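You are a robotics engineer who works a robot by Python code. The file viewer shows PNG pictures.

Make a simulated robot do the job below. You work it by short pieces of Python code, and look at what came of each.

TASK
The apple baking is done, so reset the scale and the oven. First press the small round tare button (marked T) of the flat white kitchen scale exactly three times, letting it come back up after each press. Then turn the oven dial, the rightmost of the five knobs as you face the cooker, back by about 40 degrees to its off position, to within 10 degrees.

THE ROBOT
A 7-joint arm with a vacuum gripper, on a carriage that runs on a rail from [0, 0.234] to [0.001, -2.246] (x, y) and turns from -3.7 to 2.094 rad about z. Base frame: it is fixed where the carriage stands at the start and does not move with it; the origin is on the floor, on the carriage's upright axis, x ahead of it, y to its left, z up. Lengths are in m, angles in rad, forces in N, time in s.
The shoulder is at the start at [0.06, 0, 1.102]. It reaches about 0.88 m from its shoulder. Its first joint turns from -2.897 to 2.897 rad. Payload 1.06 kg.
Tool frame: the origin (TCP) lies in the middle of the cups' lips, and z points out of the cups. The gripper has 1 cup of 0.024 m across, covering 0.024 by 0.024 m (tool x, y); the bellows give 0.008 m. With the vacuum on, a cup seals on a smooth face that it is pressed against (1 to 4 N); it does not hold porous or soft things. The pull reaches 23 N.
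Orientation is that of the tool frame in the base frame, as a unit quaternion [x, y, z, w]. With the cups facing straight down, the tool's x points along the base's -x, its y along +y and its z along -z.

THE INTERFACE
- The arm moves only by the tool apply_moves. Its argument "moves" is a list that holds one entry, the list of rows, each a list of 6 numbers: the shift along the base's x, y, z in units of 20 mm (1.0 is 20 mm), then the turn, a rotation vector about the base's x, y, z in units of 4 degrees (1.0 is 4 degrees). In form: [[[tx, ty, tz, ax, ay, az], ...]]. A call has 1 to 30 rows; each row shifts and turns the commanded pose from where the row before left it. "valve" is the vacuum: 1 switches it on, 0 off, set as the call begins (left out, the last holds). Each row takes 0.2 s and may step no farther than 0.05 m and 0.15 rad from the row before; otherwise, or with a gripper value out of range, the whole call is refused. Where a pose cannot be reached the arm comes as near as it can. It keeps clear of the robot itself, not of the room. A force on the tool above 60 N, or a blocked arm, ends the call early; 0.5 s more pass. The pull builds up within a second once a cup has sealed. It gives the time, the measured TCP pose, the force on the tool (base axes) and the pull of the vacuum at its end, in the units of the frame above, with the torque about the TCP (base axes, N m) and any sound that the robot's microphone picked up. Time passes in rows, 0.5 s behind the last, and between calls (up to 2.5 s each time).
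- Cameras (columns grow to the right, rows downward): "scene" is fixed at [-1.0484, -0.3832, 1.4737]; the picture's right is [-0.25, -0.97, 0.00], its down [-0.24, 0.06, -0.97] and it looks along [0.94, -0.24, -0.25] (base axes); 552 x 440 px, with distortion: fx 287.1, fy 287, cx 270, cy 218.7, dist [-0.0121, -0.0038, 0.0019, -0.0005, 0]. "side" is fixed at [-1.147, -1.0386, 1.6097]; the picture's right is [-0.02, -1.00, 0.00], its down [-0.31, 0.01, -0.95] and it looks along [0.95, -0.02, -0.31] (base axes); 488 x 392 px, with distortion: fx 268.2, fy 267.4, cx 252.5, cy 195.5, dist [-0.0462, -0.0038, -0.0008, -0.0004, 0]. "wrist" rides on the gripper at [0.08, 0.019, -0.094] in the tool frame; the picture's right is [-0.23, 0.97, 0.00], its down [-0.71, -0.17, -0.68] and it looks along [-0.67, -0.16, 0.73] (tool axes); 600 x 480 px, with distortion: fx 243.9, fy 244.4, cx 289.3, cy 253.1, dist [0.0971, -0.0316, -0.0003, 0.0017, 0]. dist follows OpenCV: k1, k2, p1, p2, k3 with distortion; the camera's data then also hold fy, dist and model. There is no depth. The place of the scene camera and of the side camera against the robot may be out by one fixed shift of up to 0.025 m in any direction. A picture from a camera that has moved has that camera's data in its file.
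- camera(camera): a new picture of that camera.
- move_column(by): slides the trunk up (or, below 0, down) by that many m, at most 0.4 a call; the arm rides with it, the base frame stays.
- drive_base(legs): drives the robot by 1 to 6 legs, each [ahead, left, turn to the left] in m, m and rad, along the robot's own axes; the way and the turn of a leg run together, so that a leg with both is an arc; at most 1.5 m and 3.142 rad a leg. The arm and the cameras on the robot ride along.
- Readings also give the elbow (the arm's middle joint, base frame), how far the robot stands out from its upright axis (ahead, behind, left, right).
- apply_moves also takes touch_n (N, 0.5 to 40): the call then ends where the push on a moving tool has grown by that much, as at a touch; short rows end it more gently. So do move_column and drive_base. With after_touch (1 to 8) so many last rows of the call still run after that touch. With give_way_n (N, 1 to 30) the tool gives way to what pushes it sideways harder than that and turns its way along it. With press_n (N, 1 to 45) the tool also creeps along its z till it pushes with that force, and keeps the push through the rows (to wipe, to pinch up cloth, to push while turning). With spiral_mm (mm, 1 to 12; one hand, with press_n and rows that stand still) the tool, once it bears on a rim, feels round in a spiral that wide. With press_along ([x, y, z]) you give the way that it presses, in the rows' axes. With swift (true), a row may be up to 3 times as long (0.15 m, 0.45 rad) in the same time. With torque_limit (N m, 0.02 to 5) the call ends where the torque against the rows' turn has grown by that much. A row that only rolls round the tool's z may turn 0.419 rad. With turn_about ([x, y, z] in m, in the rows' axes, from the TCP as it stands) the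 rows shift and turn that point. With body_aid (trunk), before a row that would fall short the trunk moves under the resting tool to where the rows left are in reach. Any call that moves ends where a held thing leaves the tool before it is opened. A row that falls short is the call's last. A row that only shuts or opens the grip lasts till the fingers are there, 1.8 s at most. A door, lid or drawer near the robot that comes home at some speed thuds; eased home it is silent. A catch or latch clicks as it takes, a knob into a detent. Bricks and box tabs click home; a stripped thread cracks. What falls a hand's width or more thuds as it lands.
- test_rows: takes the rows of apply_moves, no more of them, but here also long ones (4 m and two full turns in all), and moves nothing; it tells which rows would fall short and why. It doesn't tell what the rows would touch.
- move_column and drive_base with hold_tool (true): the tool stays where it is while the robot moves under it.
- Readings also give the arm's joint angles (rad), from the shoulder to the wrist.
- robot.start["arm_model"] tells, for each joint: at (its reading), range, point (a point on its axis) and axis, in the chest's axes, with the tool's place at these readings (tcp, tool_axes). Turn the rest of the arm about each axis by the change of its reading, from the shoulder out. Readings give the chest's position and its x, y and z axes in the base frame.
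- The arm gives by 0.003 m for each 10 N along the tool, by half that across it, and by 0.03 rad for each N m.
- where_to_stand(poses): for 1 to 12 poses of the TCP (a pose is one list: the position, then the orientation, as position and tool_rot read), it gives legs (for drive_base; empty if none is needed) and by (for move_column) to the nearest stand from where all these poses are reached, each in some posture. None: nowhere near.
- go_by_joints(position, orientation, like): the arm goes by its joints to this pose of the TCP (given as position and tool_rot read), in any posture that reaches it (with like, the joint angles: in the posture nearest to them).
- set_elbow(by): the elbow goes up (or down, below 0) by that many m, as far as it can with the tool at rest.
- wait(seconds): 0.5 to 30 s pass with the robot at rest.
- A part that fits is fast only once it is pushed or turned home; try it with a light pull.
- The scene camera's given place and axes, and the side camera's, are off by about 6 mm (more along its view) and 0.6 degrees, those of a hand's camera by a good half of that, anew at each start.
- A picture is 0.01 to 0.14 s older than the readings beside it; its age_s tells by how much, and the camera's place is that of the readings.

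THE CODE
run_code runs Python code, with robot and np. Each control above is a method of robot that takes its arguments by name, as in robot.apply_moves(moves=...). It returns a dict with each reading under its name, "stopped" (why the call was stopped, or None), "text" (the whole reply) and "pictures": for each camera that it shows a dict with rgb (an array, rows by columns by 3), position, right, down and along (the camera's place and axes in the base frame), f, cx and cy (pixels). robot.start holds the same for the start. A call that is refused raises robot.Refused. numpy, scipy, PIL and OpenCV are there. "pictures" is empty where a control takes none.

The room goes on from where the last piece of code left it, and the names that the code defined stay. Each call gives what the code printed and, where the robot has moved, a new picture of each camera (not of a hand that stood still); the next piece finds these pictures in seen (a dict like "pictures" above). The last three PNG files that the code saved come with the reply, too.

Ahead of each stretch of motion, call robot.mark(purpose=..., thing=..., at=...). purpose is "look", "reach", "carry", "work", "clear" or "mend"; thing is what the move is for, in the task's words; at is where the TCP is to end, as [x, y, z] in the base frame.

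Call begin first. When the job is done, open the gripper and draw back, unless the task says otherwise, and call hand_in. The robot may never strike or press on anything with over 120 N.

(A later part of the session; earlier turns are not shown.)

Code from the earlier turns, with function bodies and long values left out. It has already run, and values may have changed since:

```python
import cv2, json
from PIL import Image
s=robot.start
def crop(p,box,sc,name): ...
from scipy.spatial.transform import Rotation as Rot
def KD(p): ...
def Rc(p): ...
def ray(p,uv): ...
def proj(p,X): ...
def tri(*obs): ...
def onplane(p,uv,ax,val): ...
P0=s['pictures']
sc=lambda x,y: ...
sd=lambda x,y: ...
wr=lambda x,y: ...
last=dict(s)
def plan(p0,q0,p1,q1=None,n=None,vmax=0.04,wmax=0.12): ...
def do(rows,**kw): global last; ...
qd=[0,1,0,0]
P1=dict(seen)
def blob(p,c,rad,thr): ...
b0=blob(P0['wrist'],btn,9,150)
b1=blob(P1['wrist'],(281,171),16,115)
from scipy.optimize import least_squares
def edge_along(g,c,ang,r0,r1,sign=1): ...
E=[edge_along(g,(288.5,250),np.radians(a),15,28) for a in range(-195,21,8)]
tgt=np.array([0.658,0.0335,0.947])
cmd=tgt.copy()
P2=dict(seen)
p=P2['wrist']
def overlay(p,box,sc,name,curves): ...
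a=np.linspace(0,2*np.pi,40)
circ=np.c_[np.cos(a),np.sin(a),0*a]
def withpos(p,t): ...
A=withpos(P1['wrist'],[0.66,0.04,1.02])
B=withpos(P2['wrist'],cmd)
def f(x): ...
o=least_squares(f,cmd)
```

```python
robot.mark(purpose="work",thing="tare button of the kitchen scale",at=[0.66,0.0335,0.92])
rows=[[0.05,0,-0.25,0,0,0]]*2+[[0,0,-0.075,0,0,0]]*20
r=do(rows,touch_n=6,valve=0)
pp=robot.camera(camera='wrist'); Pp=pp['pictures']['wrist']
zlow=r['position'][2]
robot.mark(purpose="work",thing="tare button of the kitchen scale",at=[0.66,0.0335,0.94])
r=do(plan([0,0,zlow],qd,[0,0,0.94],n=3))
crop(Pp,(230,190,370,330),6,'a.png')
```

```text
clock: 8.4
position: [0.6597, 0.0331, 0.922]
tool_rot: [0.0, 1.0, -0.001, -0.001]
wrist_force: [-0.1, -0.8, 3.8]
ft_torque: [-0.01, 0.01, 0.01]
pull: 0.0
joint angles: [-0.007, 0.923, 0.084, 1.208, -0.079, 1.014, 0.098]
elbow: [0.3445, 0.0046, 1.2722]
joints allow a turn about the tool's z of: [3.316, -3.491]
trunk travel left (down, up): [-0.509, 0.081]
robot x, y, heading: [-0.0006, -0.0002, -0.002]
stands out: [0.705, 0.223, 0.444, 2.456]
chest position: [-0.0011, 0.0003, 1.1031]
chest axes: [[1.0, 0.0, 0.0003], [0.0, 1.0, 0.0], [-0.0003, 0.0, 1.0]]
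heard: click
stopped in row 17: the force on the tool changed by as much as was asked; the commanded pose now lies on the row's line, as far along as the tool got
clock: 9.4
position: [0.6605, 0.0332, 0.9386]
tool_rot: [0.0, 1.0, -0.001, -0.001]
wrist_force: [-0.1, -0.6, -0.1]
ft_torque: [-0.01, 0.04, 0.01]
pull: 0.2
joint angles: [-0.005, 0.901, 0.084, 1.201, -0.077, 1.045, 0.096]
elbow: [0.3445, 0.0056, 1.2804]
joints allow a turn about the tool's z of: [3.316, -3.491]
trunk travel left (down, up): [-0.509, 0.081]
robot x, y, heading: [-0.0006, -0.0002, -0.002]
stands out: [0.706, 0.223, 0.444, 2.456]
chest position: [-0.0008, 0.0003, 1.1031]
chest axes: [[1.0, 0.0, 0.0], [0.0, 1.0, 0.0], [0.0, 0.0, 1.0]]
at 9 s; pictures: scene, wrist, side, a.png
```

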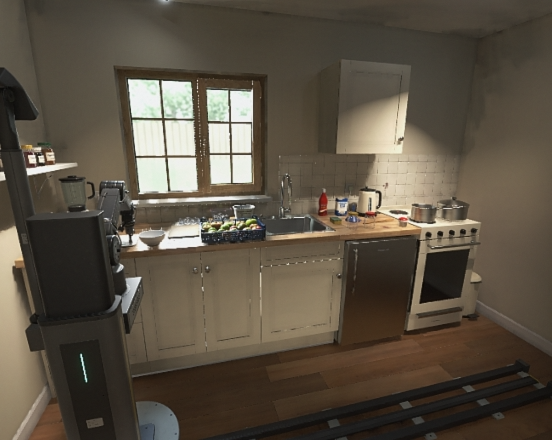

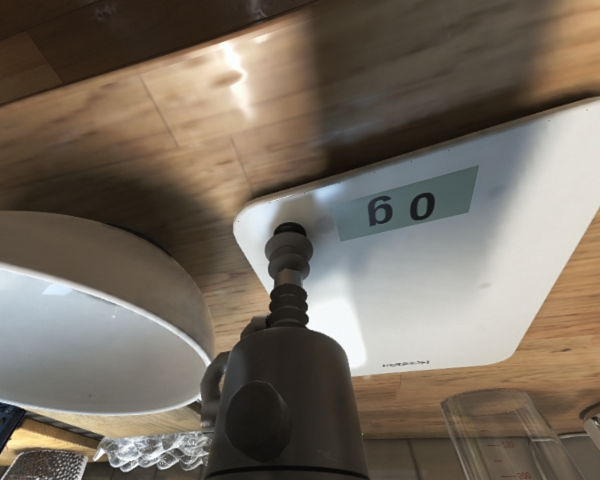

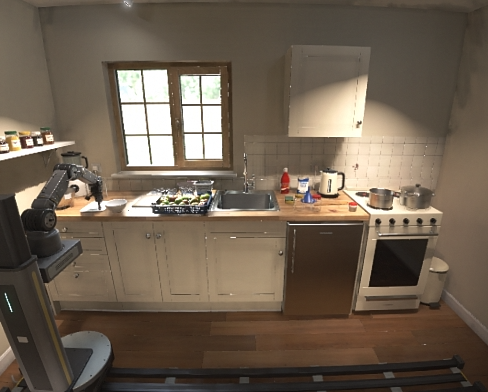

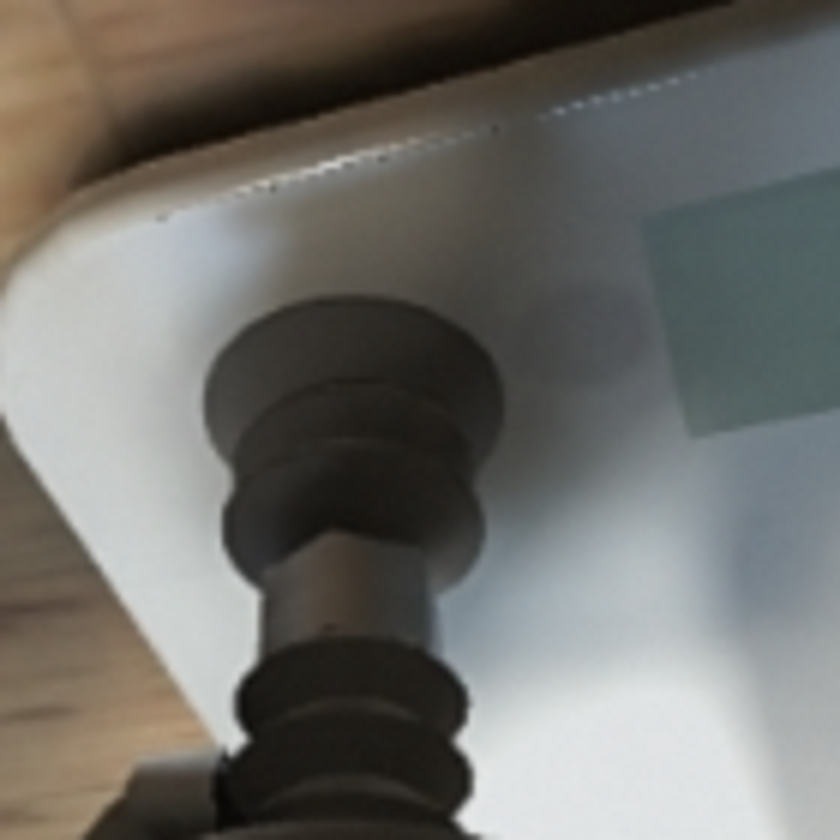

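```python
for i in (2,3):
    robot.mark(purpose="work",thing="tare button of the kitchen scale",at=[0.66,0.0335,0.939])
    rows=[[0,0,-0.15,0,0,0]]+[[0,0,-0.075,0,0,0]]*17+plan([0,0,0],qd,[0,0,0.018],n=3)
    r=do(rows,touch_n=6,after_touch=3)
    print('PRESS',i,r.get('heard'))
    if r['text'].count('click')!=1: break
```

```text
clock: 13.8
position: [0.6597, 0.0322, 0.9389]
tool_rot: [0.0, 1.0, -0.001, -0.001]
wrist_force: [0.2, -0.6, 0.6]
ft_torque: [0.01, 0.02, -0.01]
pull: 0.0
joint angles: [-0.007, 0.897, 0.082, 1.204, -0.077, 1.044, 0.096]
elbow: [0.3419, 0.0043, 1.2807]
joints allow a turn about the tool's z of: [3.316, -3.491]
a touch in row 15; it went on from row 19
trunk travel left (down, up): [-0.509, 0.081]
robot x, y, heading: [-0.0006, -0.0002, -0.002]
stands out: [0.705, 0.223, 0.444, 2.456]
chest position: [-0.0008, 0.0003, 1.1031]
chest axes: [[1.0, 0.0, 0.0], [0.0, 1.0, 0.0], [0.0, 0.0, 1.0]]
heard: click
PRESS 2 click
clock: 18.2
position: [0.6601, 0.0334, 0.939]
tool_rot: [-0.001, 1.0, -0.001, -0.001]
wrist_force: [0.5, 0.9, 0.5]
ft_torque: [-0.01, 0.01, 0.03]
pull: 0.0
joint angles: [-0.007, 0.901, 0.082, 1.199, -0.075, 1.047, 0.094]
elbow: [0.3403, 0.0061, 1.282]
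joints allow a turn about the tool's z of: [3.316, -3.491]
a touch in row 14; it went on from row 19
trunk travel left (down, up): [-0.509, 0.081]
robot x, y, heading: [-0.0006, -0.0002, -0.002]
stands out: [0.706, 0.223, 0.444, 2.456]
chest position: [-0.0008, 0.0003, 1.1031]
chest axes: [[1.0, 0.0, 0.0], [0.0, 1.0, 0.0], [0.0, 0.0, 1.0]]
heard: click
PRESS 3 click
at 18 s; pictures: scene, wrist, side
```

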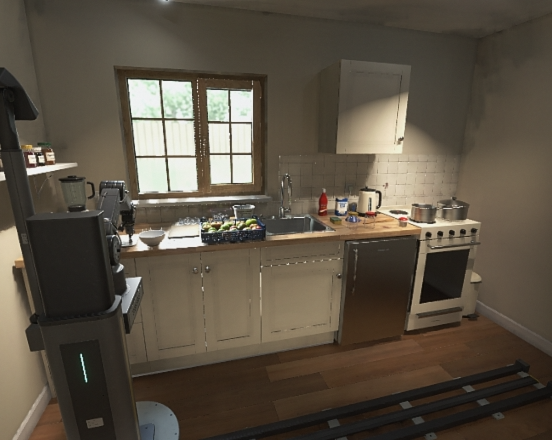

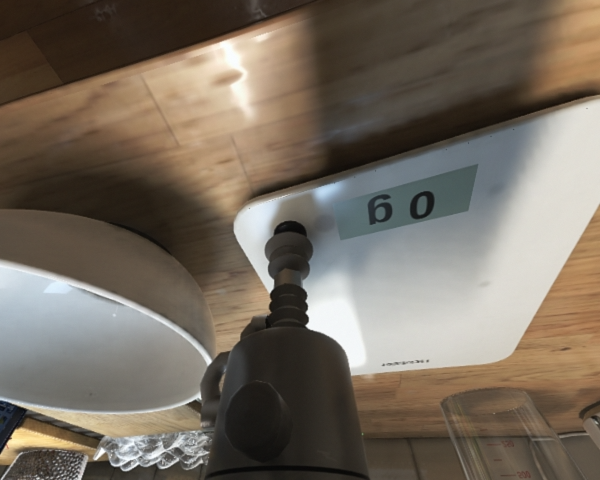

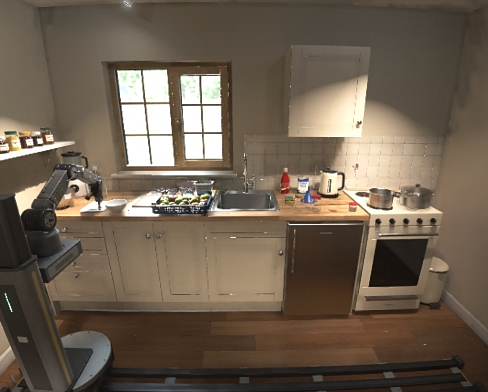

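```python
P3=dict(seen)
for q in [(10,103),(150,58),(300,10)]: print('edge',onplane(P2['wrist'],q,2,.912))
for q in [(10,103),(150,58),(300,10)]: print('edge',onplane(P1['wrist'],q,2,.912))
def adj(p,x,sh):
    q=dict(p); R=Rot.from_rotvec(x[:3]).as_matrix()@Rc(p)
    q['right'],q['down'],q['along']=R.T; q['position']=p['position']+x[3:6]+sh; return q
known=[(np.array(s['position']),sc(611,246)[1],sd(520,317)[1]),(np.array([.66,.0335,.929]),sc(322,592)[1],sd(438,555)[1]),(np.array([.671,-.0855,.977]),sc(496,513)[1],sd(568,503)[1])]
kn=[((390+a[0]/8-.5,180+a[1]/8-.5),(345+b[0]/8-.5,170+b[1]/8-.5)) for a,b in [((310,437),(265,410)),((402,430),(377,409)),((494,421),(487,409)),((584,413),(596,408)),((671,404),(704,406))]]
def f(x):
    a=adj(P0['scene'],x[:6],x[12:15]);b=adj(P0['side'],x[6:12],x[12:15]);res=[]
    for X,u,v in known: res+=list((proj(a,X)[0]-u)/.5)+list((proj(b,X)[0]-v)/.5)
    for i,(u,v) in enumerate(kn):
        X=np.array([x[15],x[16]+(4-i)*x[18],x[17]]); res+=list((proj(a,X)[0]-u)/.3)+list((proj(b,X)[0]-v)/.3)
    res+=list(x[:3]/.008)+list(x[6:9]/.008)+list(x[3:6]/.006)+list(x[9:12]/.006)+list(x[12:15]/.013)
    return res
o=least_squares(f,np.r_[np.zeros(15),.56,-2.36,.86,.1]);print(o.x,np.sqrt(np.diag(np.linalg.inv(o.jac.T@o.jac)))[15:],o.cost)
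SC=adj(P0['scene'],o.x[:6],o.x[12:15]);SD=adj(P0['side'],o.x[6:12],o.x[12:15])
S2=lambda a,b:tri((SC,np.array((390+a[0]/8-.5,180+a[1]/8-.5))),(SD,np.array((345+b[0]/8-.5,170+b[1]/8-.5))))
print('cooker corner',S2((727,342),(783,345)),'handle end',S2((722,505),(745,515)),'counter corner',S2((248,382),(200,358)))
print('wall',onplane(SD,(470,330),2,0),onplane(SC,(520,340),2,0))
crop(P3['side'],(0,110,200,392),4,'a.png');crop(P3['scene'],(0,60,240,440),3,'b.png');crop(P3['side'],(300,160,488,392),4,'c.png')
```

```text
edge [ 0.58  -0.073  0.912]
edge [ 0.5795 -0.0045  0.912 ]
edge [0.58   0.0561 0.912 ]
edge [ 0.5809 -0.1423  0.912 ]
edge [ 0.5801 -0.0334  0.912 ]
edge [0.5809 0.0629 0.912 ]
[ 0.     -0.0017  0.0044 -0.0002  0.0046  0.0002 -0.0028 -0.0023 -0.0023
  0.0018 -0.0023  0.0006  0.0079  0.0106  0.0038  0.6211 -2.4009  0.8419
  0.1053] [0.0258 0.026  0.0122 0.0017] 2.8835070196595503
cooker corner (array([ 0.6402, -2.4807,  0.8944]), [array([0.1, 0.1]), array([-0. , -0.1])]) handle end (array([ 0.5742, -2.4297,  0.753 ]), [array([0.1, 0.1]), array([-0.1, -0.1])]) counter corner (array([ 0.6293, -1.9137,  0.8942]), [array([0.1, 0.3]), array([-0.1, -0.4])])
wall [ 0.3882 -2.7656  0.    ] [ 0.3391 -2.7382  0.    ]
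at 18 s; pictures: a.png, b.png, c.png
```

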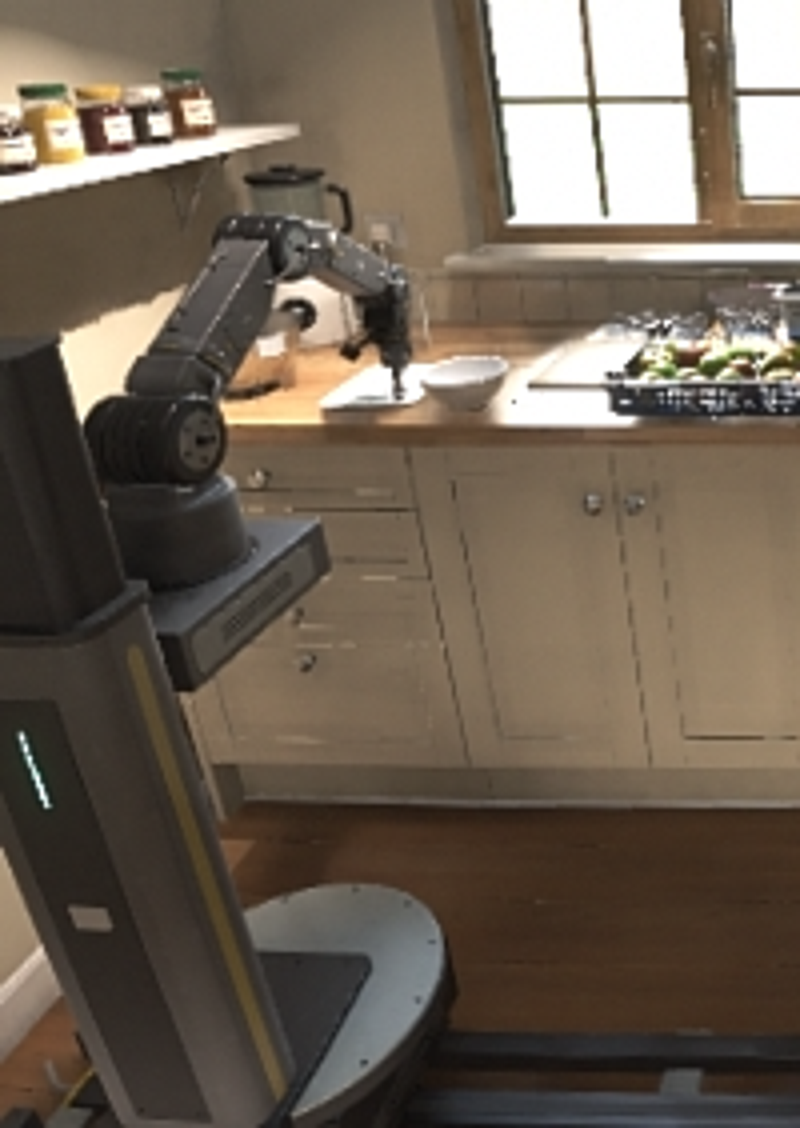

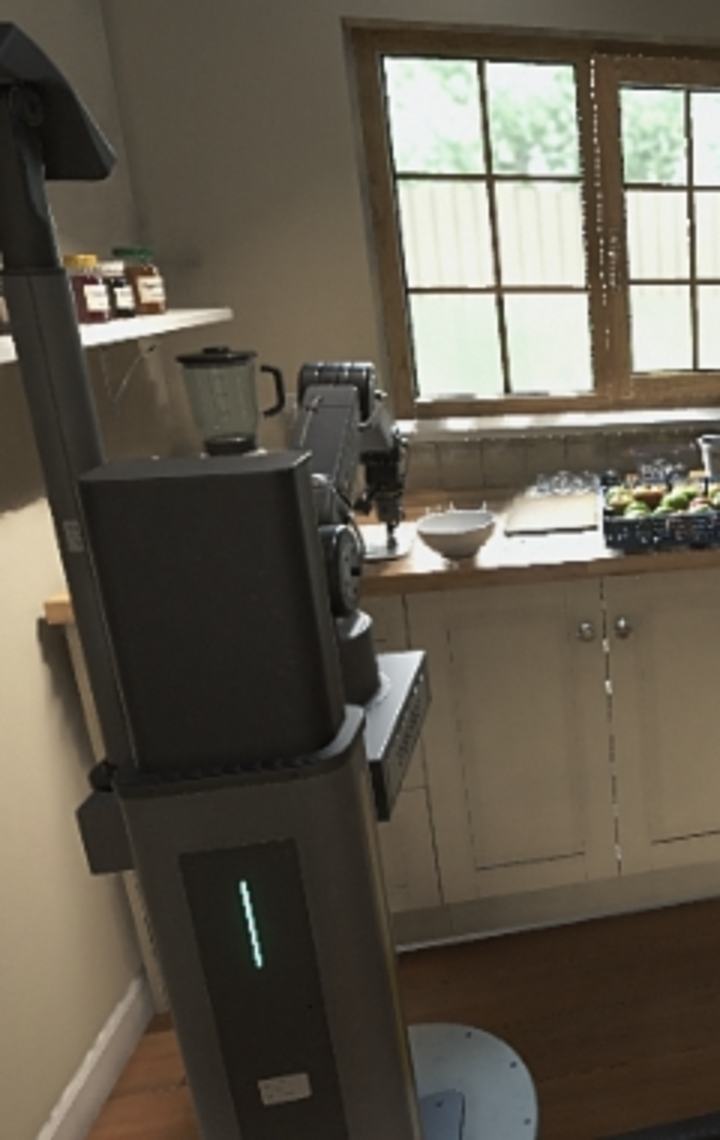

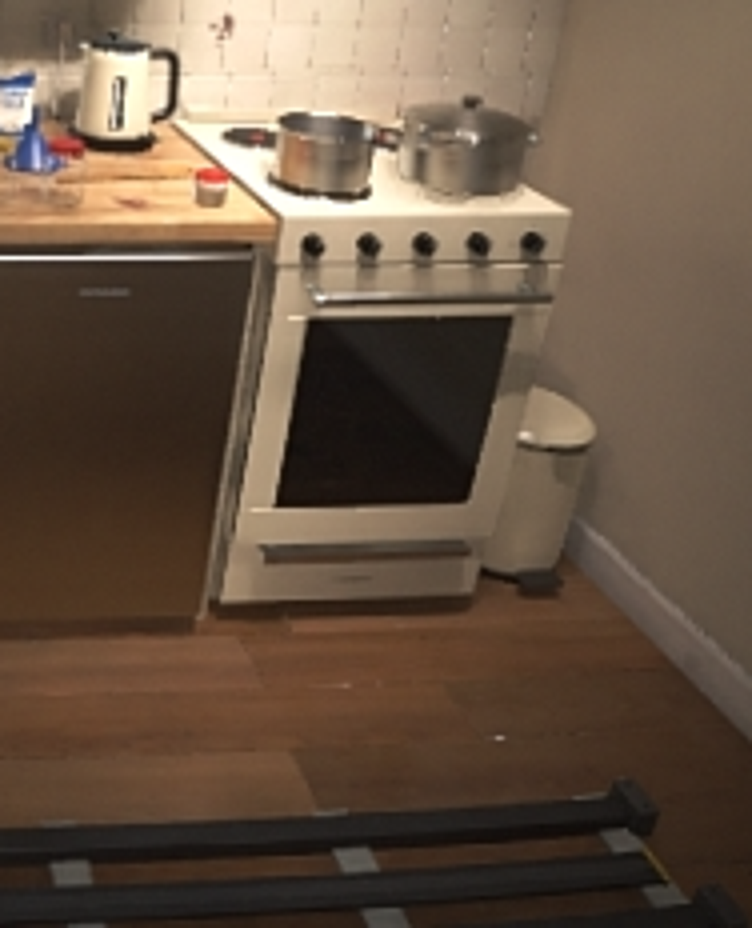

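```python
M=s['arm_model']; rng=np.array(M['range'])
def fk(q,chest=np.array([0,0,1.103])):
    R=np.eye(3);t=np.zeros(3);pts=[];axs=[]
    for i in range(7):
        pt=np.array(M['point'][i]);ax=np.array(M['axis'][i]);ax=ax/np.linalg.norm(ax)
        pts.append(R@pt+t+chest);axs.append(R@ax)
        Ri=Rot.from_rotvec(ax*(q[i]-M['at'][i])).as_matrix()
        t=t+R@(pt-Ri@pt);R=R@Ri
    return R@np.array(M['tcp'])+t+chest,R@np.array(M['tool_axes']).T,np.array(pts),np.array(axs)
def ik(q,p,R):
    q=np.array(q,float)
    for _ in range(30):
        x,Rr,pts,axs=fk(q)
        e=np.r_[p-x,Rot.from_matrix(R@Rr.T).as_rotvec()]
        J=np.vstack([np.cross(axs,x-pts).T,axs.T])
        q=np.clip(q+J.T@np.linalg.solve(J@J.T+1e-4*np.eye(6),e),rng[:,0],rng[:,1])
    return q,np.linalg.norm(e)
q0=last['joint angles'];print(fk(q0)[0])
def Rface(roll):  # tool z=+X; roll 0: camera above; positive roll: about +X
    return Rot.from_rotvec([np.radians(roll),0,0])*Rot.from_matrix(np.array([[0,0,1],[0,-1,0],[1,0,0]],float).T)
from scipy.special import comb
def path(ctrl,R0,R1,n,rs=0.15):
    ctrl=np.array(ctrl,float);m=len(ctrl)-1
    u=np.linspace(0,1,400);C=sum(comb(m,i)*(u**i*(1-u)**(m-i))[:,None]*ctrl[i] for i in range(m+1))
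    L=np.r_[0,np.cumsum(np.linalg.norm(np.diff(C,axis=0),axis=1))]
    def prof(k,e=3):
        w=np.minimum(1,np.minimum(np.arange(1,k+1),np.arange(k,0,-1))/(e+0.0));return np.r_[0,np.cumsum(w)]/w.sum()
    sP=prof(n);Pp=np.c_[[np.interp(sP*L[-1],L,C[:,j]) for j in range(3)]].T
    k0=int(round(rs*n));sR=np.r_[np.zeros(k0),prof(n-k0)]
    rv=(R1*R0.inv()).as_rotvec()
    Rs=[Rot.from_rotvec(rv*a)*R0 for a in sR]
    rows=[list(map(float,np.r_[(Pp[i+1]-Pp[i])/.02,np.degrees(rv*(sR[i+1]-sR[i]))/4])) for i in range(n)]
    return rows,Pp,Rs
p0=np.array([0.66,0.0335,0.939])
for roll in (180,135,90,60,30,-30,-60,-90,-135):
    rows,Pp,Rs=path([p0,p0+[0,0,.2],[0.42,0.0,1.15],[0.43,-0.35,1.05],[0.43,-0.42,0.87]],Rot.from_quat(qd),Rface(roll),28,0.12)
    q=q0;Q=[]
    for a,b in zip(Pp,Rs): q,e=ik(q,a,b.as_matrix());Q.append(q)
    q2,e2=ik(q,np.array([.56,-.42,.86]),Rs[-1].as_matrix())
    print(roll,q.round(2),round(e,4),q2.round(2),np.abs(np.diff(Q,axis=0)).max().round(2),np.linalg.norm(np.array(rows)[:,3:],axis=1).max()*np.radians(4))
```

```text
[0.66   0.0324 0.9391]
180 [ 1.09  1.19 -0.11  1.67  2.02  1.54 -2.84] 0.0 [ 0.94  1.3  -0.01  1.38  2.15  1.31 -2.75] 0.41 0.06829549246934347
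135 [ 0.42  1.59 -0.95  1.67  2.86  2.01 -3.  ] 0.0721 [ 0.37  1.57 -0.86  1.38  2.86  1.66 -3.  ] 1.02 0.07468571815036544
90 [ 2.12  1.92  1.24  1.67 -2.86 -0.43 -0.72] 0.0 [ 1.73  2.01  1.4   1.38 -2.84 -0.36 -0.74] 1.32 0.0910606566257913
60 [ 2.12  1.92  1.24  1.67 -2.86 -0.43 -1.24] 0.0 [ 1.73  2.01  1.4   1.38 -2.84 -0.36 -1.27] 0.9 0.10516775677288617
30 [ 2.12  1.92  1.24  1.67 -2.86 -0.43 -1.77] 0.0 [ 1.73  2.01  1.4   1.38 -2.84 -0.36 -1.79] 1.48 0.1205866335155268
-30 [ 1.27  1.19  0.11  1.67  1.87  1.39 -0.29] 0.0 [ 1.09  1.32  0.2   1.38  1.99  1.19 -0.21] 0.12 0.1205866335155268
-60 [ 1.27  1.19  0.1   1.67  1.88  1.39 -0.81] 0.0 [ 1.09  1.32  0.2   1.38  2.    1.19 -0.73] 0.13 0.10516775677288617
-90 [ 1.25  1.19  0.08  1.67  1.89  1.41 -1.33] 0.0 [ 1.08  1.31  0.18  1.38  2.01  1.2  -1.25] 0.15 0.0910606566257913
-135 [ 1.19  1.19  0.01  1.67  1.94  1.45 -2.1 ] 0.0 [ 1.03  1.31  0.11  1.38  2.06  1.24 -2.01] 0.24 0.07468571815036544
at 18 s; pictures: none, as the robot has not moved
```

```python
RF=Rface(-40)
rows,Pp,Rs=path([p0,p0+[0,0,.17],[0.47,0.02,1.10],[0.42,-0.28,1.0],[0.42,-0.42,0.862]],Rot.from_quat(qd),RF,25,0.12)
print(np.linalg.norm(np.array(rows)[:,3:],axis=1).max()*np.radians(4),np.linalg.norm(np.array(rows)[:,:3],axis=1).max()*.02)
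q=q0
for a,b in zip(Pp,Rs):
    q,e=ik(q,a,b.as_matrix());print(a.round(3),(a+b.apply([.08,.019,-.094])).round(3),fk(q)[2][5].round(3),q.round(2))
print(robot.test_rows(moves=[rows+[[7.5,0,0,0,0,0],[0,0,0,-12,0,0],[0,0,0,24,0,0]]])['text'])
```

```text
0.13265297249992833 0.02932889721298157
[0.66  0.034 0.939] [0.58  0.053 1.033] [0.66  0.034 1.137] [-0.01  0.9   0.08  1.2  -0.07  1.04  0.1 ]
[0.66  0.033 0.949] [0.58  0.052 1.043] [0.66  0.034 1.147] [-0.01  0.88  0.08  1.2  -0.07  1.06  0.1 ]
[0.658 0.033 0.968] [0.578 0.052 1.062] [0.658 0.033 1.166] [-0.01  0.85  0.08  1.2  -0.07  1.09  0.1 ]
[0.65  0.032 0.996] [0.57  0.051 1.09 ] [0.65  0.032 1.194] [-0.    0.79  0.09  1.23 -0.07  1.13  0.09]
[0.636 0.027 1.022] [0.555 0.046 1.115] [0.634 0.022 1.22 ] [ 0.02  0.71  0.1   1.3  -0.04  1.13  0.1 ]
[0.616 0.019 1.042] [0.535 0.037 1.135] [0.609 0.001 1.239] [0.08 0.61 0.11 1.41 0.03 1.09 0.1 ]
[0.594 0.005 1.054] [0.511 0.022 1.146] [ 0.577 -0.029  1.248] [0.16 0.51 0.14 1.54 0.13 1.02 0.08]
[ 0.571 -0.012  1.06 ] [0.487 0.004 1.151] [ 0.545 -0.062  1.25 ] [0.25 0.42 0.16 1.67 0.25 0.96 0.03]
[ 0.55  -0.032  1.061] [ 0.464 -0.017  1.15 ] [ 0.512 -0.096  1.244] [ 0.36  0.36  0.18  1.79  0.39  0.91 -0.05]
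[ 0.531 -0.055  1.058] [ 0.443 -0.039  1.146] [ 0.481 -0.131  1.234] [ 0.46  0.32  0.19  1.88  0.53  0.87 -0.16]
[ 0.514 -0.078  1.052] [ 0.425 -0.062  1.139] [ 0.451 -0.165  1.219] [ 0.56  0.3   0.19  1.96  0.68  0.86 -0.27]
[ 0.499 -0.102  1.045] [ 0.409 -0.086  1.13 ] [ 0.422 -0.197  1.201] [ 0.66  0.3   0.18  2.02  0.82  0.87 -0.39]
[ 0.486 -0.127  1.036] [ 0.394 -0.11   1.12 ] [ 0.395 -0.228  1.181] [ 0.75  0.32  0.17  2.06  0.95  0.9  -0.49]
[ 0.474 -0.152  1.026] [ 0.381 -0.134  1.108] [ 0.37  -0.256  1.158] [ 0.83  0.36  0.16  2.09  1.06  0.94 -0.58]
[ 0.464 -0.177  1.015] [ 0.37  -0.158  1.096] [ 0.346 -0.283  1.134] [ 0.91  0.41  0.14  2.1   1.15  0.99 -0.65]
[ 0.455 -0.202  1.004] [ 0.36  -0.182  1.083] [ 0.324 -0.307  1.108] [ 0.98  0.48  0.13  2.09  1.23  1.04 -0.7 ]
[ 0.447 -0.228  0.991] [ 0.352 -0.206  1.069] [ 0.303 -0.329  1.082] [ 1.04  0.55  0.12  2.07  1.3   1.1  -0.72]
[ 0.441 -0.253  0.978] [ 0.345 -0.23   1.055] [ 0.285 -0.348  1.055] [ 1.09  0.63  0.11  2.05  1.37  1.15 -0.73]
[ 0.435 -0.278  0.964] [ 0.339 -0.253  1.04 ] [ 0.269 -0.365  1.027] [ 1.15  0.72  0.11  2.01  1.43  1.2  -0.73]
[ 0.43  -0.303  0.949] [ 0.334 -0.276  1.024] [ 0.255 -0.38   1.   ] [ 1.19  0.8   0.11  1.96  1.48  1.24 -0.71]
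[ 0.427 -0.328  0.934] [ 0.33  -0.299  1.008] [ 0.243 -0.392  0.972] [ 1.23  0.88  0.12  1.91  1.54  1.28 -0.68]
[ 0.424 -0.352  0.918] [ 0.328 -0.321  0.991] [ 0.234 -0.402  0.944] [ 1.27  0.97  0.12  1.86  1.61  1.31 -0.64]
[ 0.422 -0.376  0.9  ] [ 0.326 -0.343  0.974] [ 0.227 -0.41   0.917] [ 1.3   1.05  0.14  1.8   1.67  1.33 -0.59]
[ 0.42  -0.398  0.882] [ 0.326 -0.363  0.955] [ 0.223 -0.416  0.889] [ 1.33  1.13  0.16  1.74  1.73  1.34 -0.54]
[ 0.42  -0.413  0.869] [ 0.326 -0.377  0.942] [ 0.222 -0.419  0.871] [ 1.35  1.19  0.17  1.69  1.78  1.34 -0.51]
[ 0.42  -0.42   0.862] [ 0.326 -0.383  0.935] [ 0.222 -0.42   0.862] [ 1.36  1.22  0.18  1.67  1.8   1.34 -0.49]
every row is in reach
at 18 s; pictures: scene, wrist, side
```

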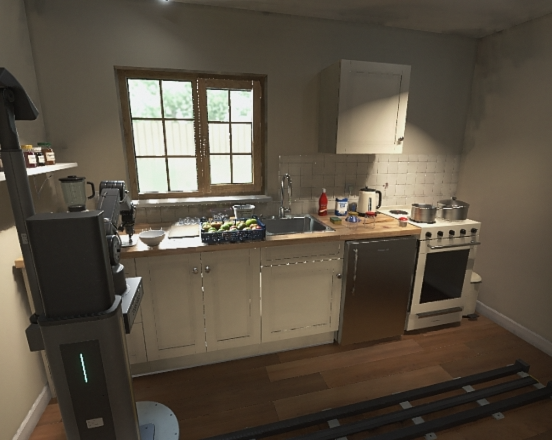

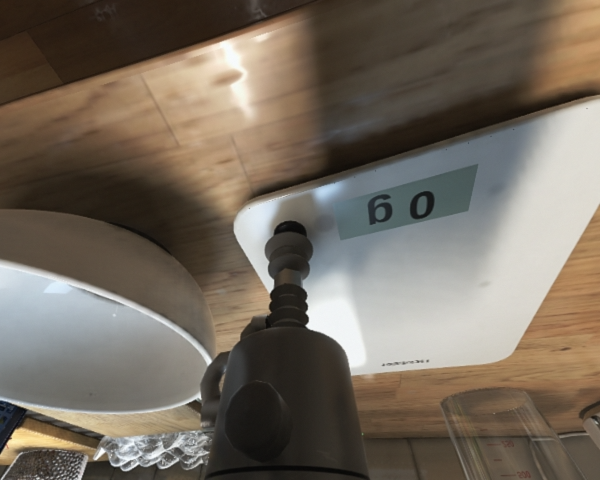

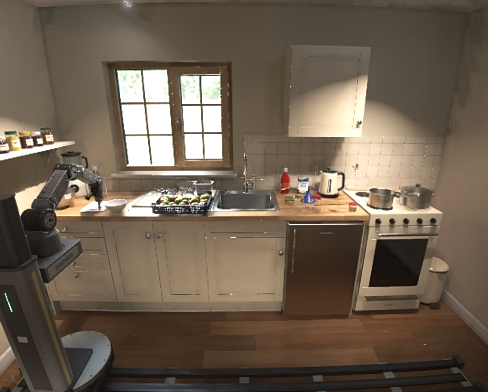

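```python
robot.mark(purpose="clear",thing="kitchen scale",at=[0.42,-0.42,0.862])
r=do(rows)
```

```text
clock: 23.6
position: [0.4209, -0.4207, 0.8625]
tool_rot: [0.664, 0.243, 0.665, 0.242]
wrist_force: [1.2, -1.2, -1.4]
ft_torque: [0.01, 0.0, 0.0]
pull: 0.1
joint angles: [1.34, 1.213, 0.161, 1.667, 1.813, 1.356, -0.483]
elbow: [0.1407, -0.3131, 1.1825]
joints allow a turn about the tool's z of: [3.491, -2.618]
trunk travel left (down, up): [-0.509, 0.081]
robot x, y, heading: [-0.0006, -0.0002, -0.002]
stands out: [0.421, 0.223, 0.444, 2.456]
chest position: [-0.0008, 0.0003, 1.1031]
chest axes: [[1.0, 0.0, 0.0], [0.0, 1.0, 0.0], [0.0, 0.0, 1.0]]
at 24 s; pictures: scene, wrist, side
```

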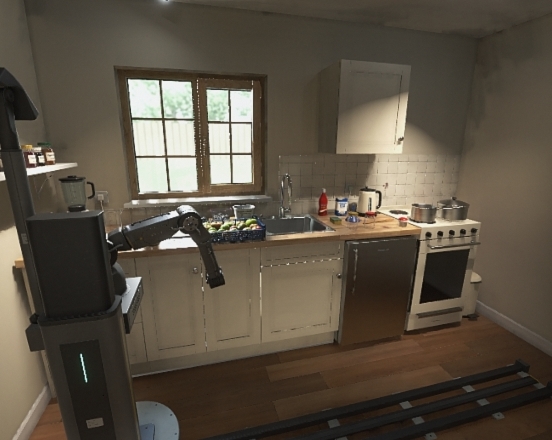

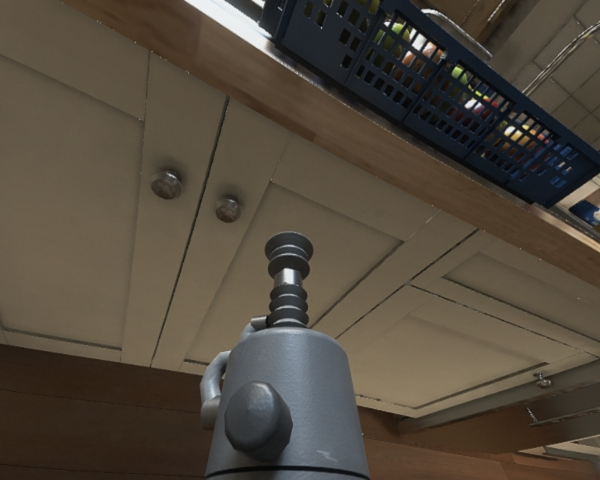

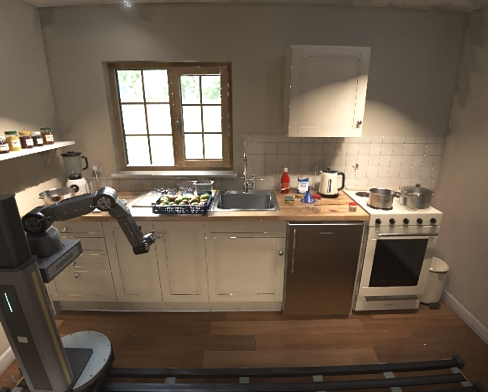

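```python
robot.mark(purpose="reach",thing="oven dial",at=[0.42,-2.36,0.862])
last=robot.drive_base(legs=[[0,-1.5,0],[0,-0.44,0]]);print(last['text'])
```

```text
clock: 33.4
position: [0.4273, -2.3457, 0.8617]
tool_rot: [0.662, 0.248, 0.666, 0.238]
wrist_force: [0.0, 0.5, -0.7]
ft_torque: [0.01, -0.01, 0.01]
pull: 0.1
joint angles: [1.34, 1.211, 0.161, 1.669, 1.813, 1.356, -0.483]
elbow: [0.1434, -2.2418, 1.1836]
trunk travel left (down, up): [-0.509, 0.081]
robot x, y, heading: [0.0006, -1.9299, 0.014]
stands out: [0.421, 0.223, 2.376, 0.527]
chest position: [0.0012, -1.9307, 1.102]
chest axes: [[0.9999, 0.0143, 0.0], [-0.0143, 0.9999, 0.0002], [0.0, -0.0002, 1.0]]
at 33 s; pictures: scene, wrist, side
```

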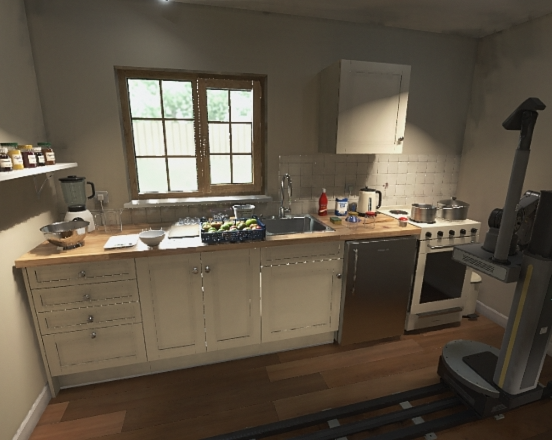

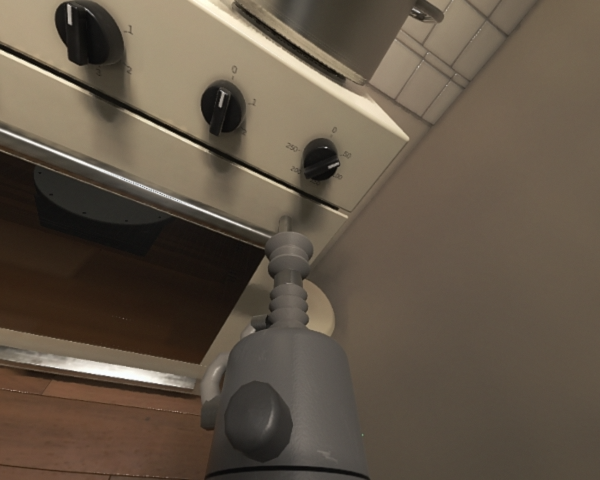

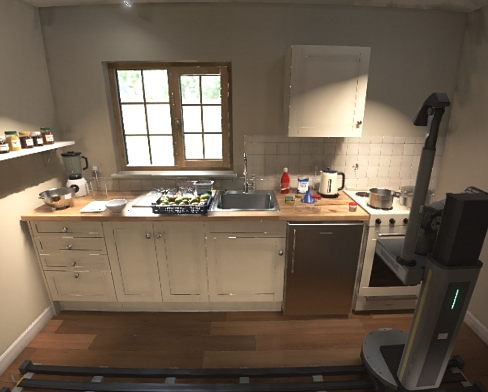

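```python
P4=dict(seen);p=P4['wrist']
crop(p,(275,115,365,205),10,'a.png')
crop(p,(30,0,280,160),4,'c.png')
def rect(p,x,yc,zc,half,n=900):
    u=np.linspace(-half,half,n);Y,Z=np.meshgrid(yc-u,zc-u)
    uv=proj(p,np.c_[np.full(Y.size,x),Y.ravel(),Z.ravel()]).reshape(n,n,2).astype(np.float32)
    return cv2.remap(np.asarray(p['rgb']).astype(np.uint8),uv[...,0],uv[...,1],cv2.INTER_CUBIC)
for uv,k in (((321,160),4),((223,107),3),((88,33),2)):
    print(tri((p,np.array(uv)),(SC,np.array(kn[k][0])),(SD,np.array(kn[k][1]))))
Image.fromarray(rect(p,0.59,-2.27,0.85,0.2)).save('b.png')
```

```text
(array([ 0.6095, -2.3891,  0.8473]), [array([0.7, 0.6]), array([0.3, 0. ]), array([-0.4, -0.1])])
(array([ 0.6016, -2.2773,  0.8496]), [array([1. , 0.9]), array([ 0.5, -0.1]), array([-0.6, -0. ])])
(array([ 0.5985, -2.1704,  0.8507]), [array([1.9, 0.6]), array([ 0.6, -0.1]), array([-0.7,  0.1])])
at 33 s; pictures: a.png, c.png, b.png
```

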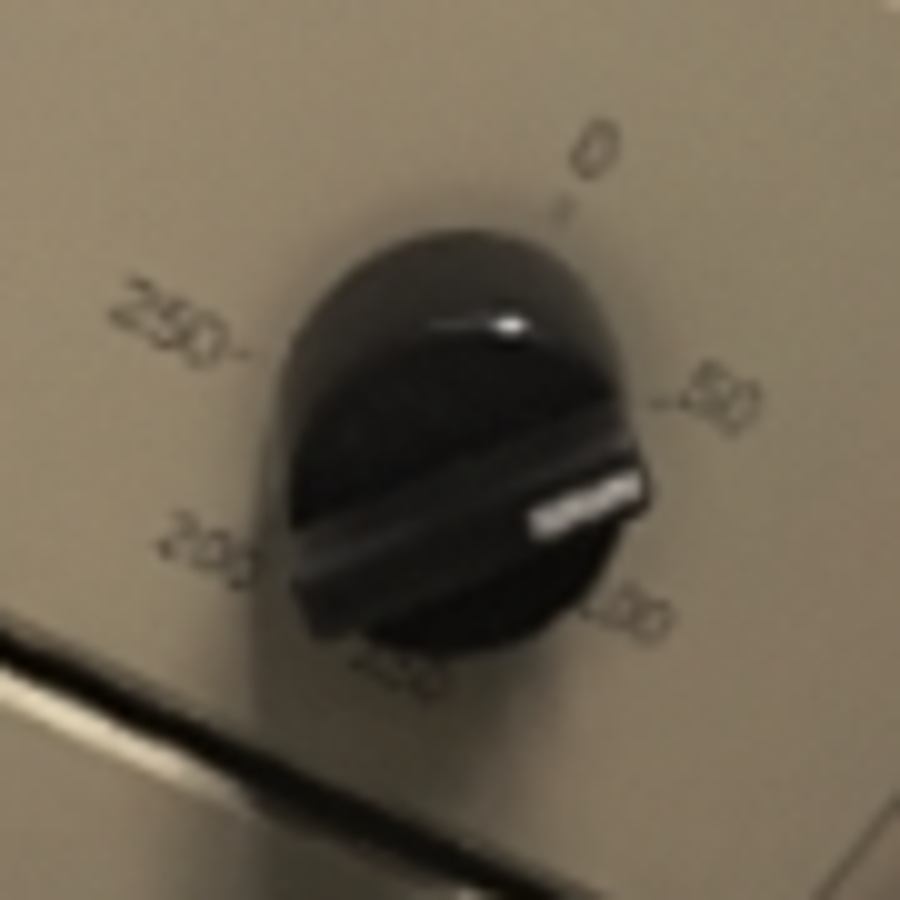

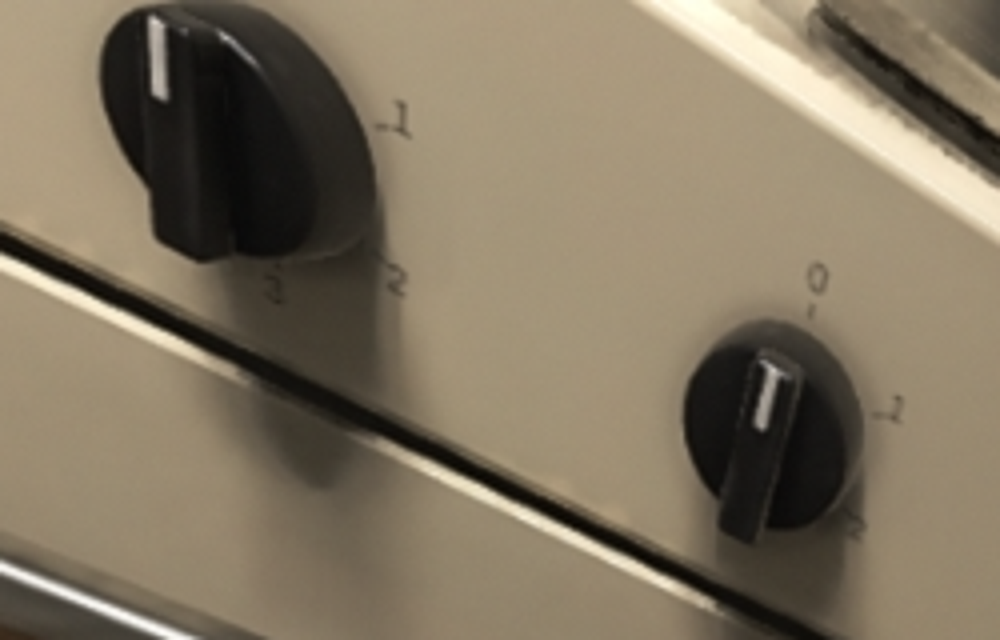

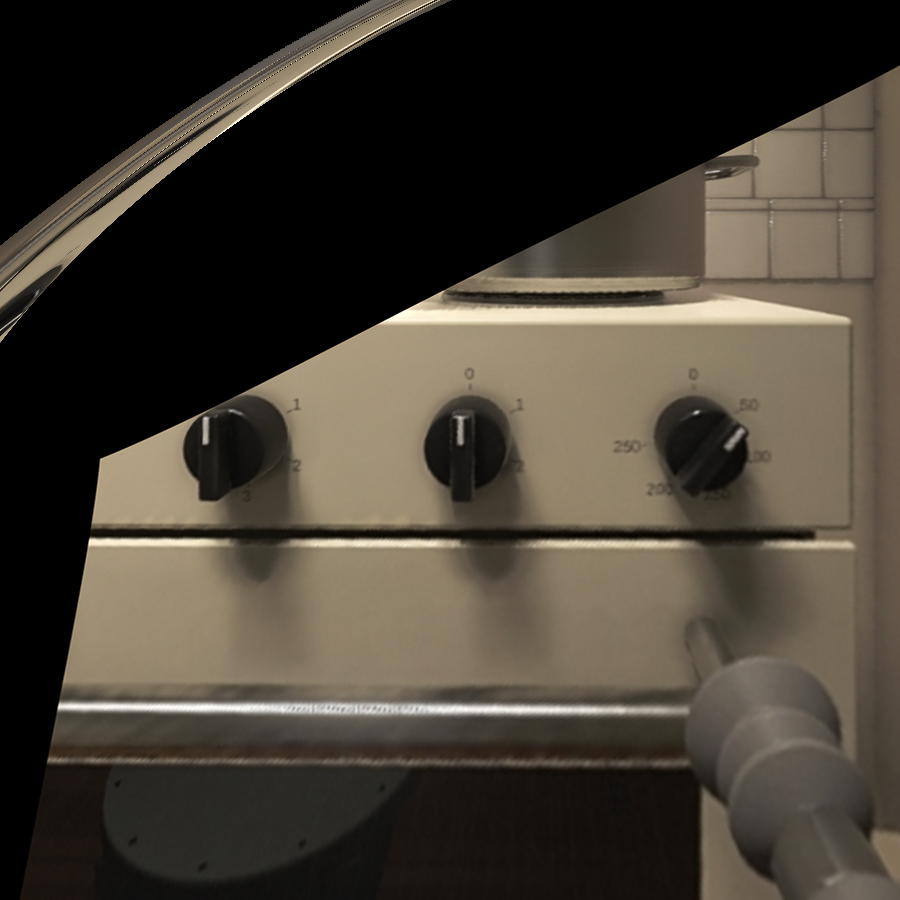

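```python
tgt=np.array([0.535,-2.38,0.849])
robot.mark(purpose="reach",thing="oven dial",at=list(tgt))
r=do(plan(last['position'],last['tool_rot'],tgt,RF.as_quat(),n=7))
```

```text
clock: 35.2
position: [0.5333, -2.3802, 0.8492]
tool_rot: [0.663, 0.242, 0.666, 0.242]
wrist_force: [-0.2, -0.2, 0.4]
ft_torque: [-0.01, 0.01, -0.03]
pull: 0.1
joint angles: [1.192, 1.37, 0.232, 1.3, 1.88, 1.189, -0.333]
elbow: [0.196, -2.2334, 1.1313]
joints allow a turn about the tool's z of: [3.316, -2.793]
trunk travel left (down, up): [-0.509, 0.081]
robot x, y, heading: [0.0006, -1.9304, 0.014]
stands out: [0.528, 0.223, 2.376, 0.527]
chest position: [0.0012, -1.9311, 1.102]
chest axes: [[0.9999, 0.0143, 0.0], [-0.0143, 0.9999, 0.0], [0.0, 0.0, 1.0]]
at 35 s; pictures: scene, wrist, side
```

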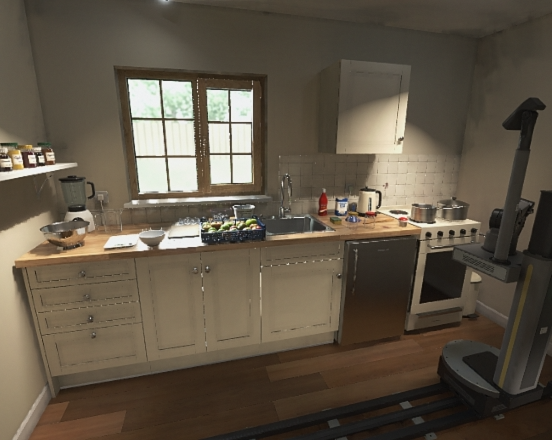

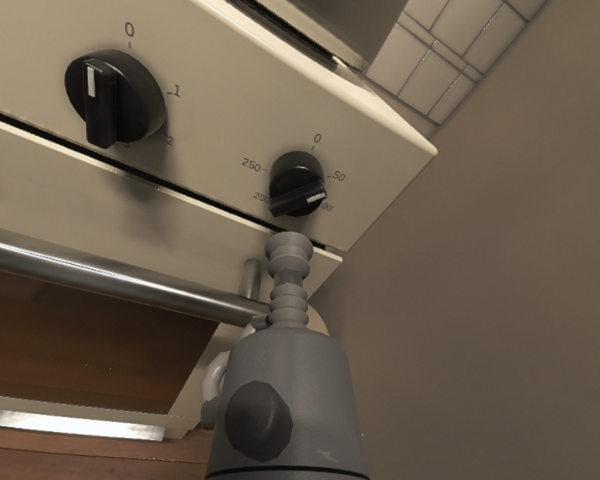

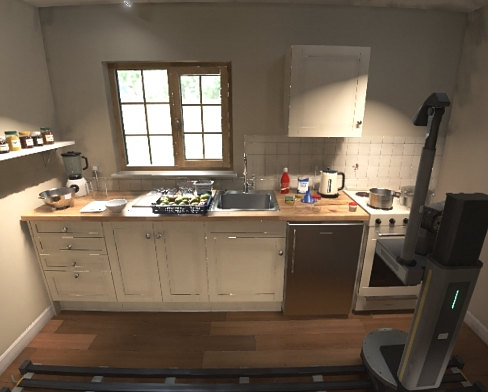

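```python
P5=dict(seen);p=P5['wrist'];cmd=tgt.copy()
def gam(p,g=0.55):
    q=dict(p);q['rgb']=(255*(np.asarray(p['rgb'])/255.)**g).astype(np.uint8);return q
crop(gam(p),(235,125,355,245),8,'a.png')
crop(gam(p),(50,10,200,160),6,'b.png')
crop(gam(P4['wrist']),(185,55,275,145),10,'c.png')
print(p['position']-RF.apply([.08,.019,-.094]))
```

```text
[ 0.5332 -2.3796  0.8489]
at 35 s; pictures: a.png, b.png, c.png
```

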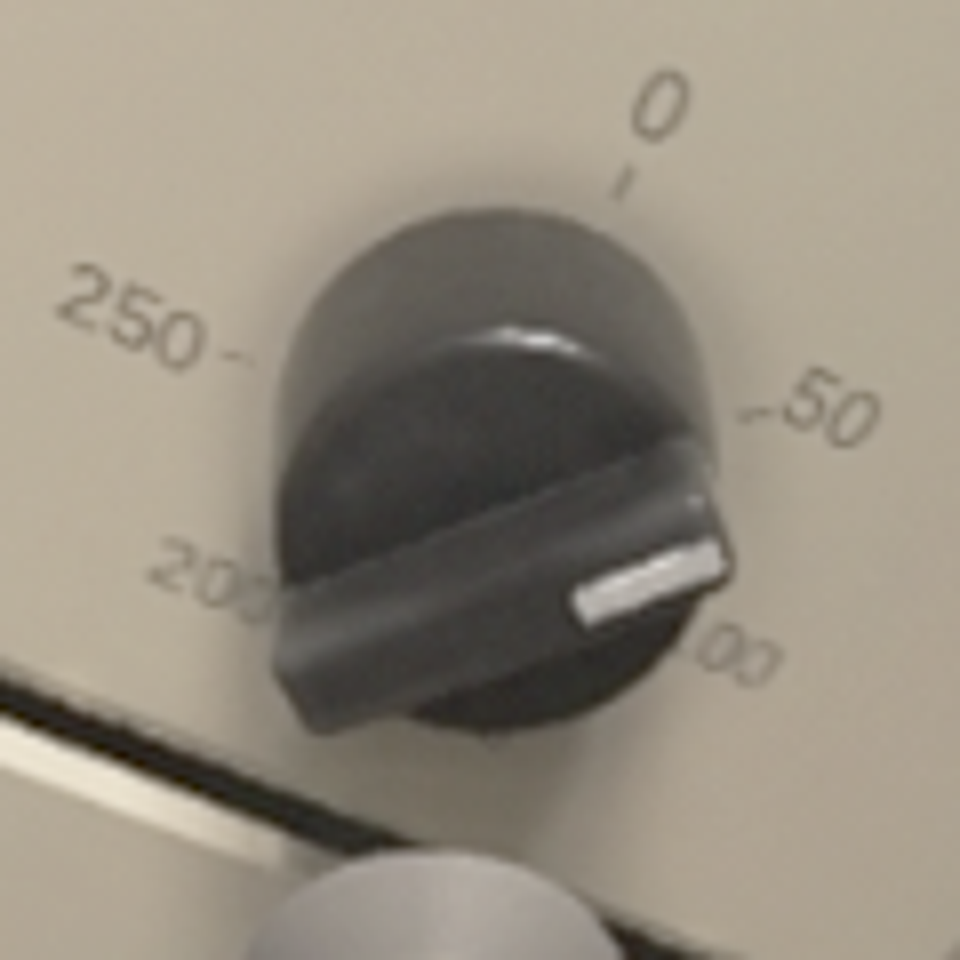

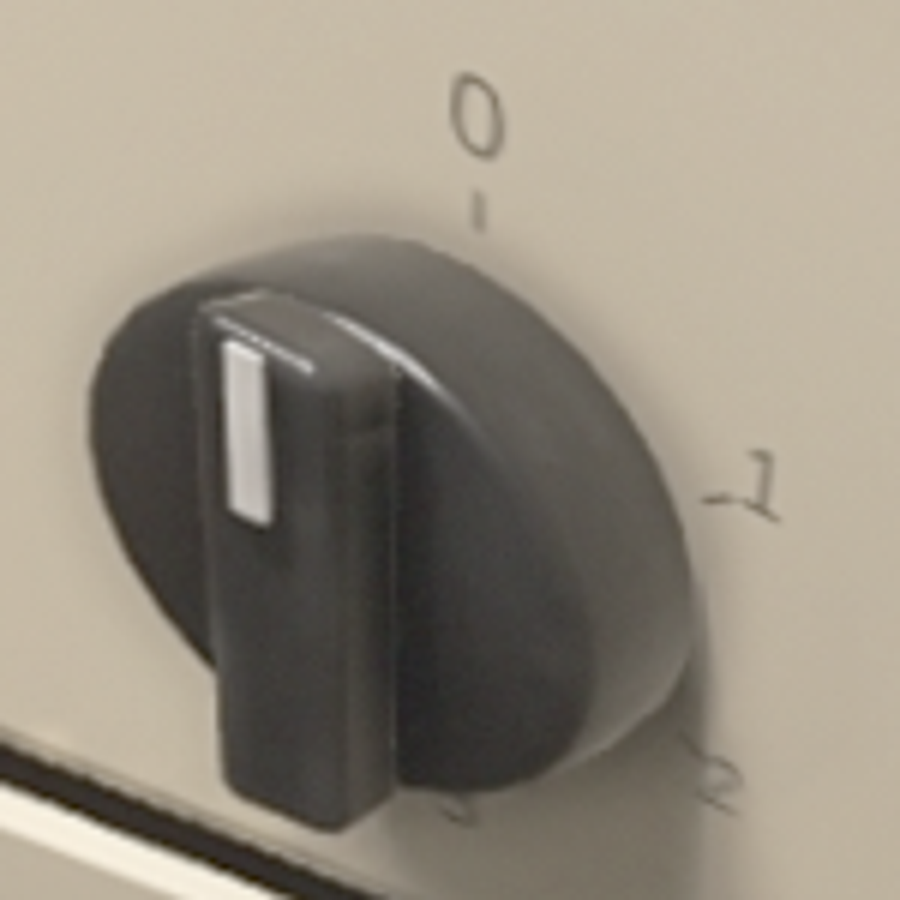

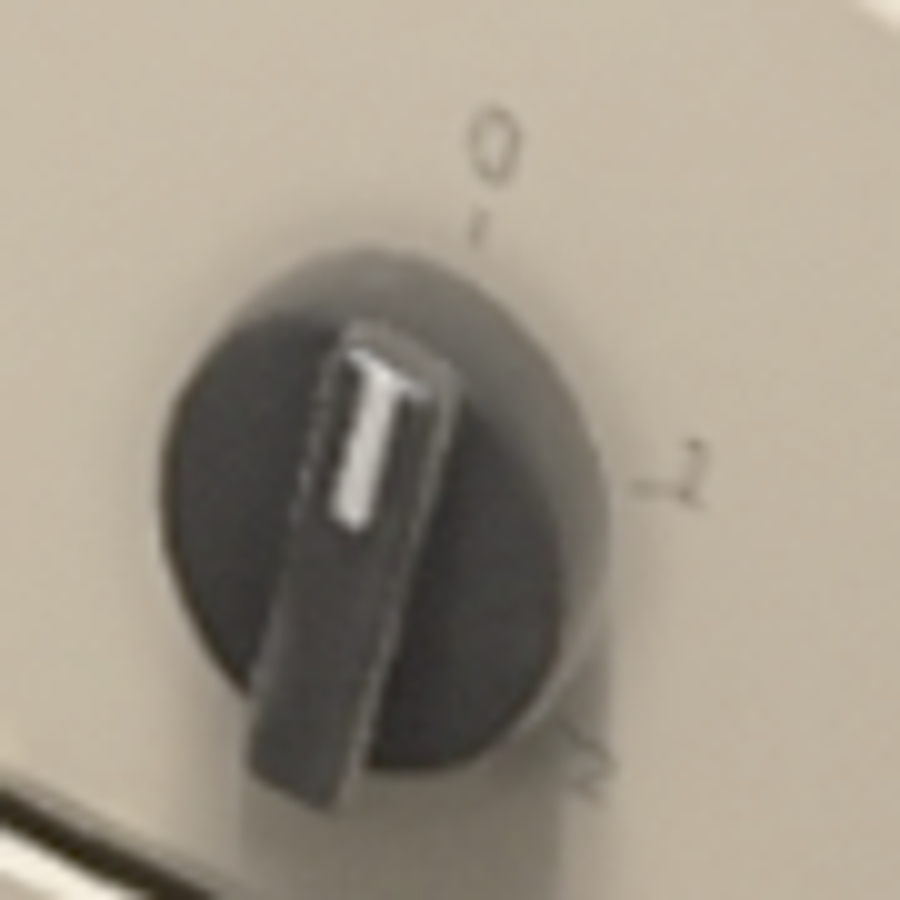

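```python
W4,W5=P4['wrist'],P5['wrist']
d4=lambda x,y:(W4,np.array((275+x/10-.5,115+y/10-.5)))
d5=lambda x,y:(W5,np.array((235+x/8-.5,125+y/8-.5)))
e4=lambda x,y:(W4,np.array((185+x/10-.5,55+y/10-.5)))
e5=lambda x,y:(W5,np.array((50+x/6-.5,10+y/6-.5)))
F={'0':(d4(595,149),d5(660,106)),'tick0':(d4(566,208),d5(625,182)),'50':(d4(720,401),d5(830,409)),'250':(d4(168,324),d5(131,319)),
'ptr':(d4(586,505),d5(649,582)),'ptr_in':(d4(533,526),d5(579,611)),'ptr_out':(d4(640,484),d5(720,553)),
'k4 0':(e4(495,146),e5(477,116)),'k4 tick':(e4(479,227),e5(479,210)),'k4 ptr in':(e4(349,526),e5(251,520)),'k4 1':(e4(697,473),e5(762,485))}
for k,v in F.items(): print(k,tri(*v))
```

```text
0 (array([ 0.6107, -2.3837,  0.8797]), [array([-0., -0.]), array([0.1, 0.1])])
tick0 (array([ 0.6062, -2.3831,  0.8746]), [array([0., 0.]), array([-0., -0.])])
50 (array([ 0.6075, -2.4097,  0.8655]), [array([0.2, 0. ]), array([-0.3, -0. ])])
250 (array([ 0.6025, -2.3505,  0.8474]), [array([-0. , -0.1]), array([0.1, 0.1])])
ptr (array([ 0.5696, -2.3901,  0.8612]), [array([0.3, 0.1]), array([-0.4, -0.2])])
ptr_in (array([ 0.5675, -2.3859,  0.8578]), [array([0.2, 0.1]), array([-0.4, -0.2])])
ptr_out (array([ 0.5718, -2.3944,  0.8646]), [array([0.3, 0.1]), array([-0.4, -0.1])])
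k4 0 (array([ 0.6008, -2.2774,  0.882 ]), [array([ 0.1, -0.4]), array([0.1, 0.7])])
k4 tick (array([ 0.6008, -2.2778,  0.876 ]), [array([ 0. , -0.3]), array([0.1, 0.6])])
k4 ptr in (array([ 0.5669, -2.2778,  0.8596]), [array([-0. , -0.3]), array([0.2, 0.7])])
k4 1 (array([ 0.5988, -2.3012,  0.8682]), [array([ 0. , -0.2]), array([0.1, 0.3])])
at 35 s; pictures: none, as the robot has not moved
```

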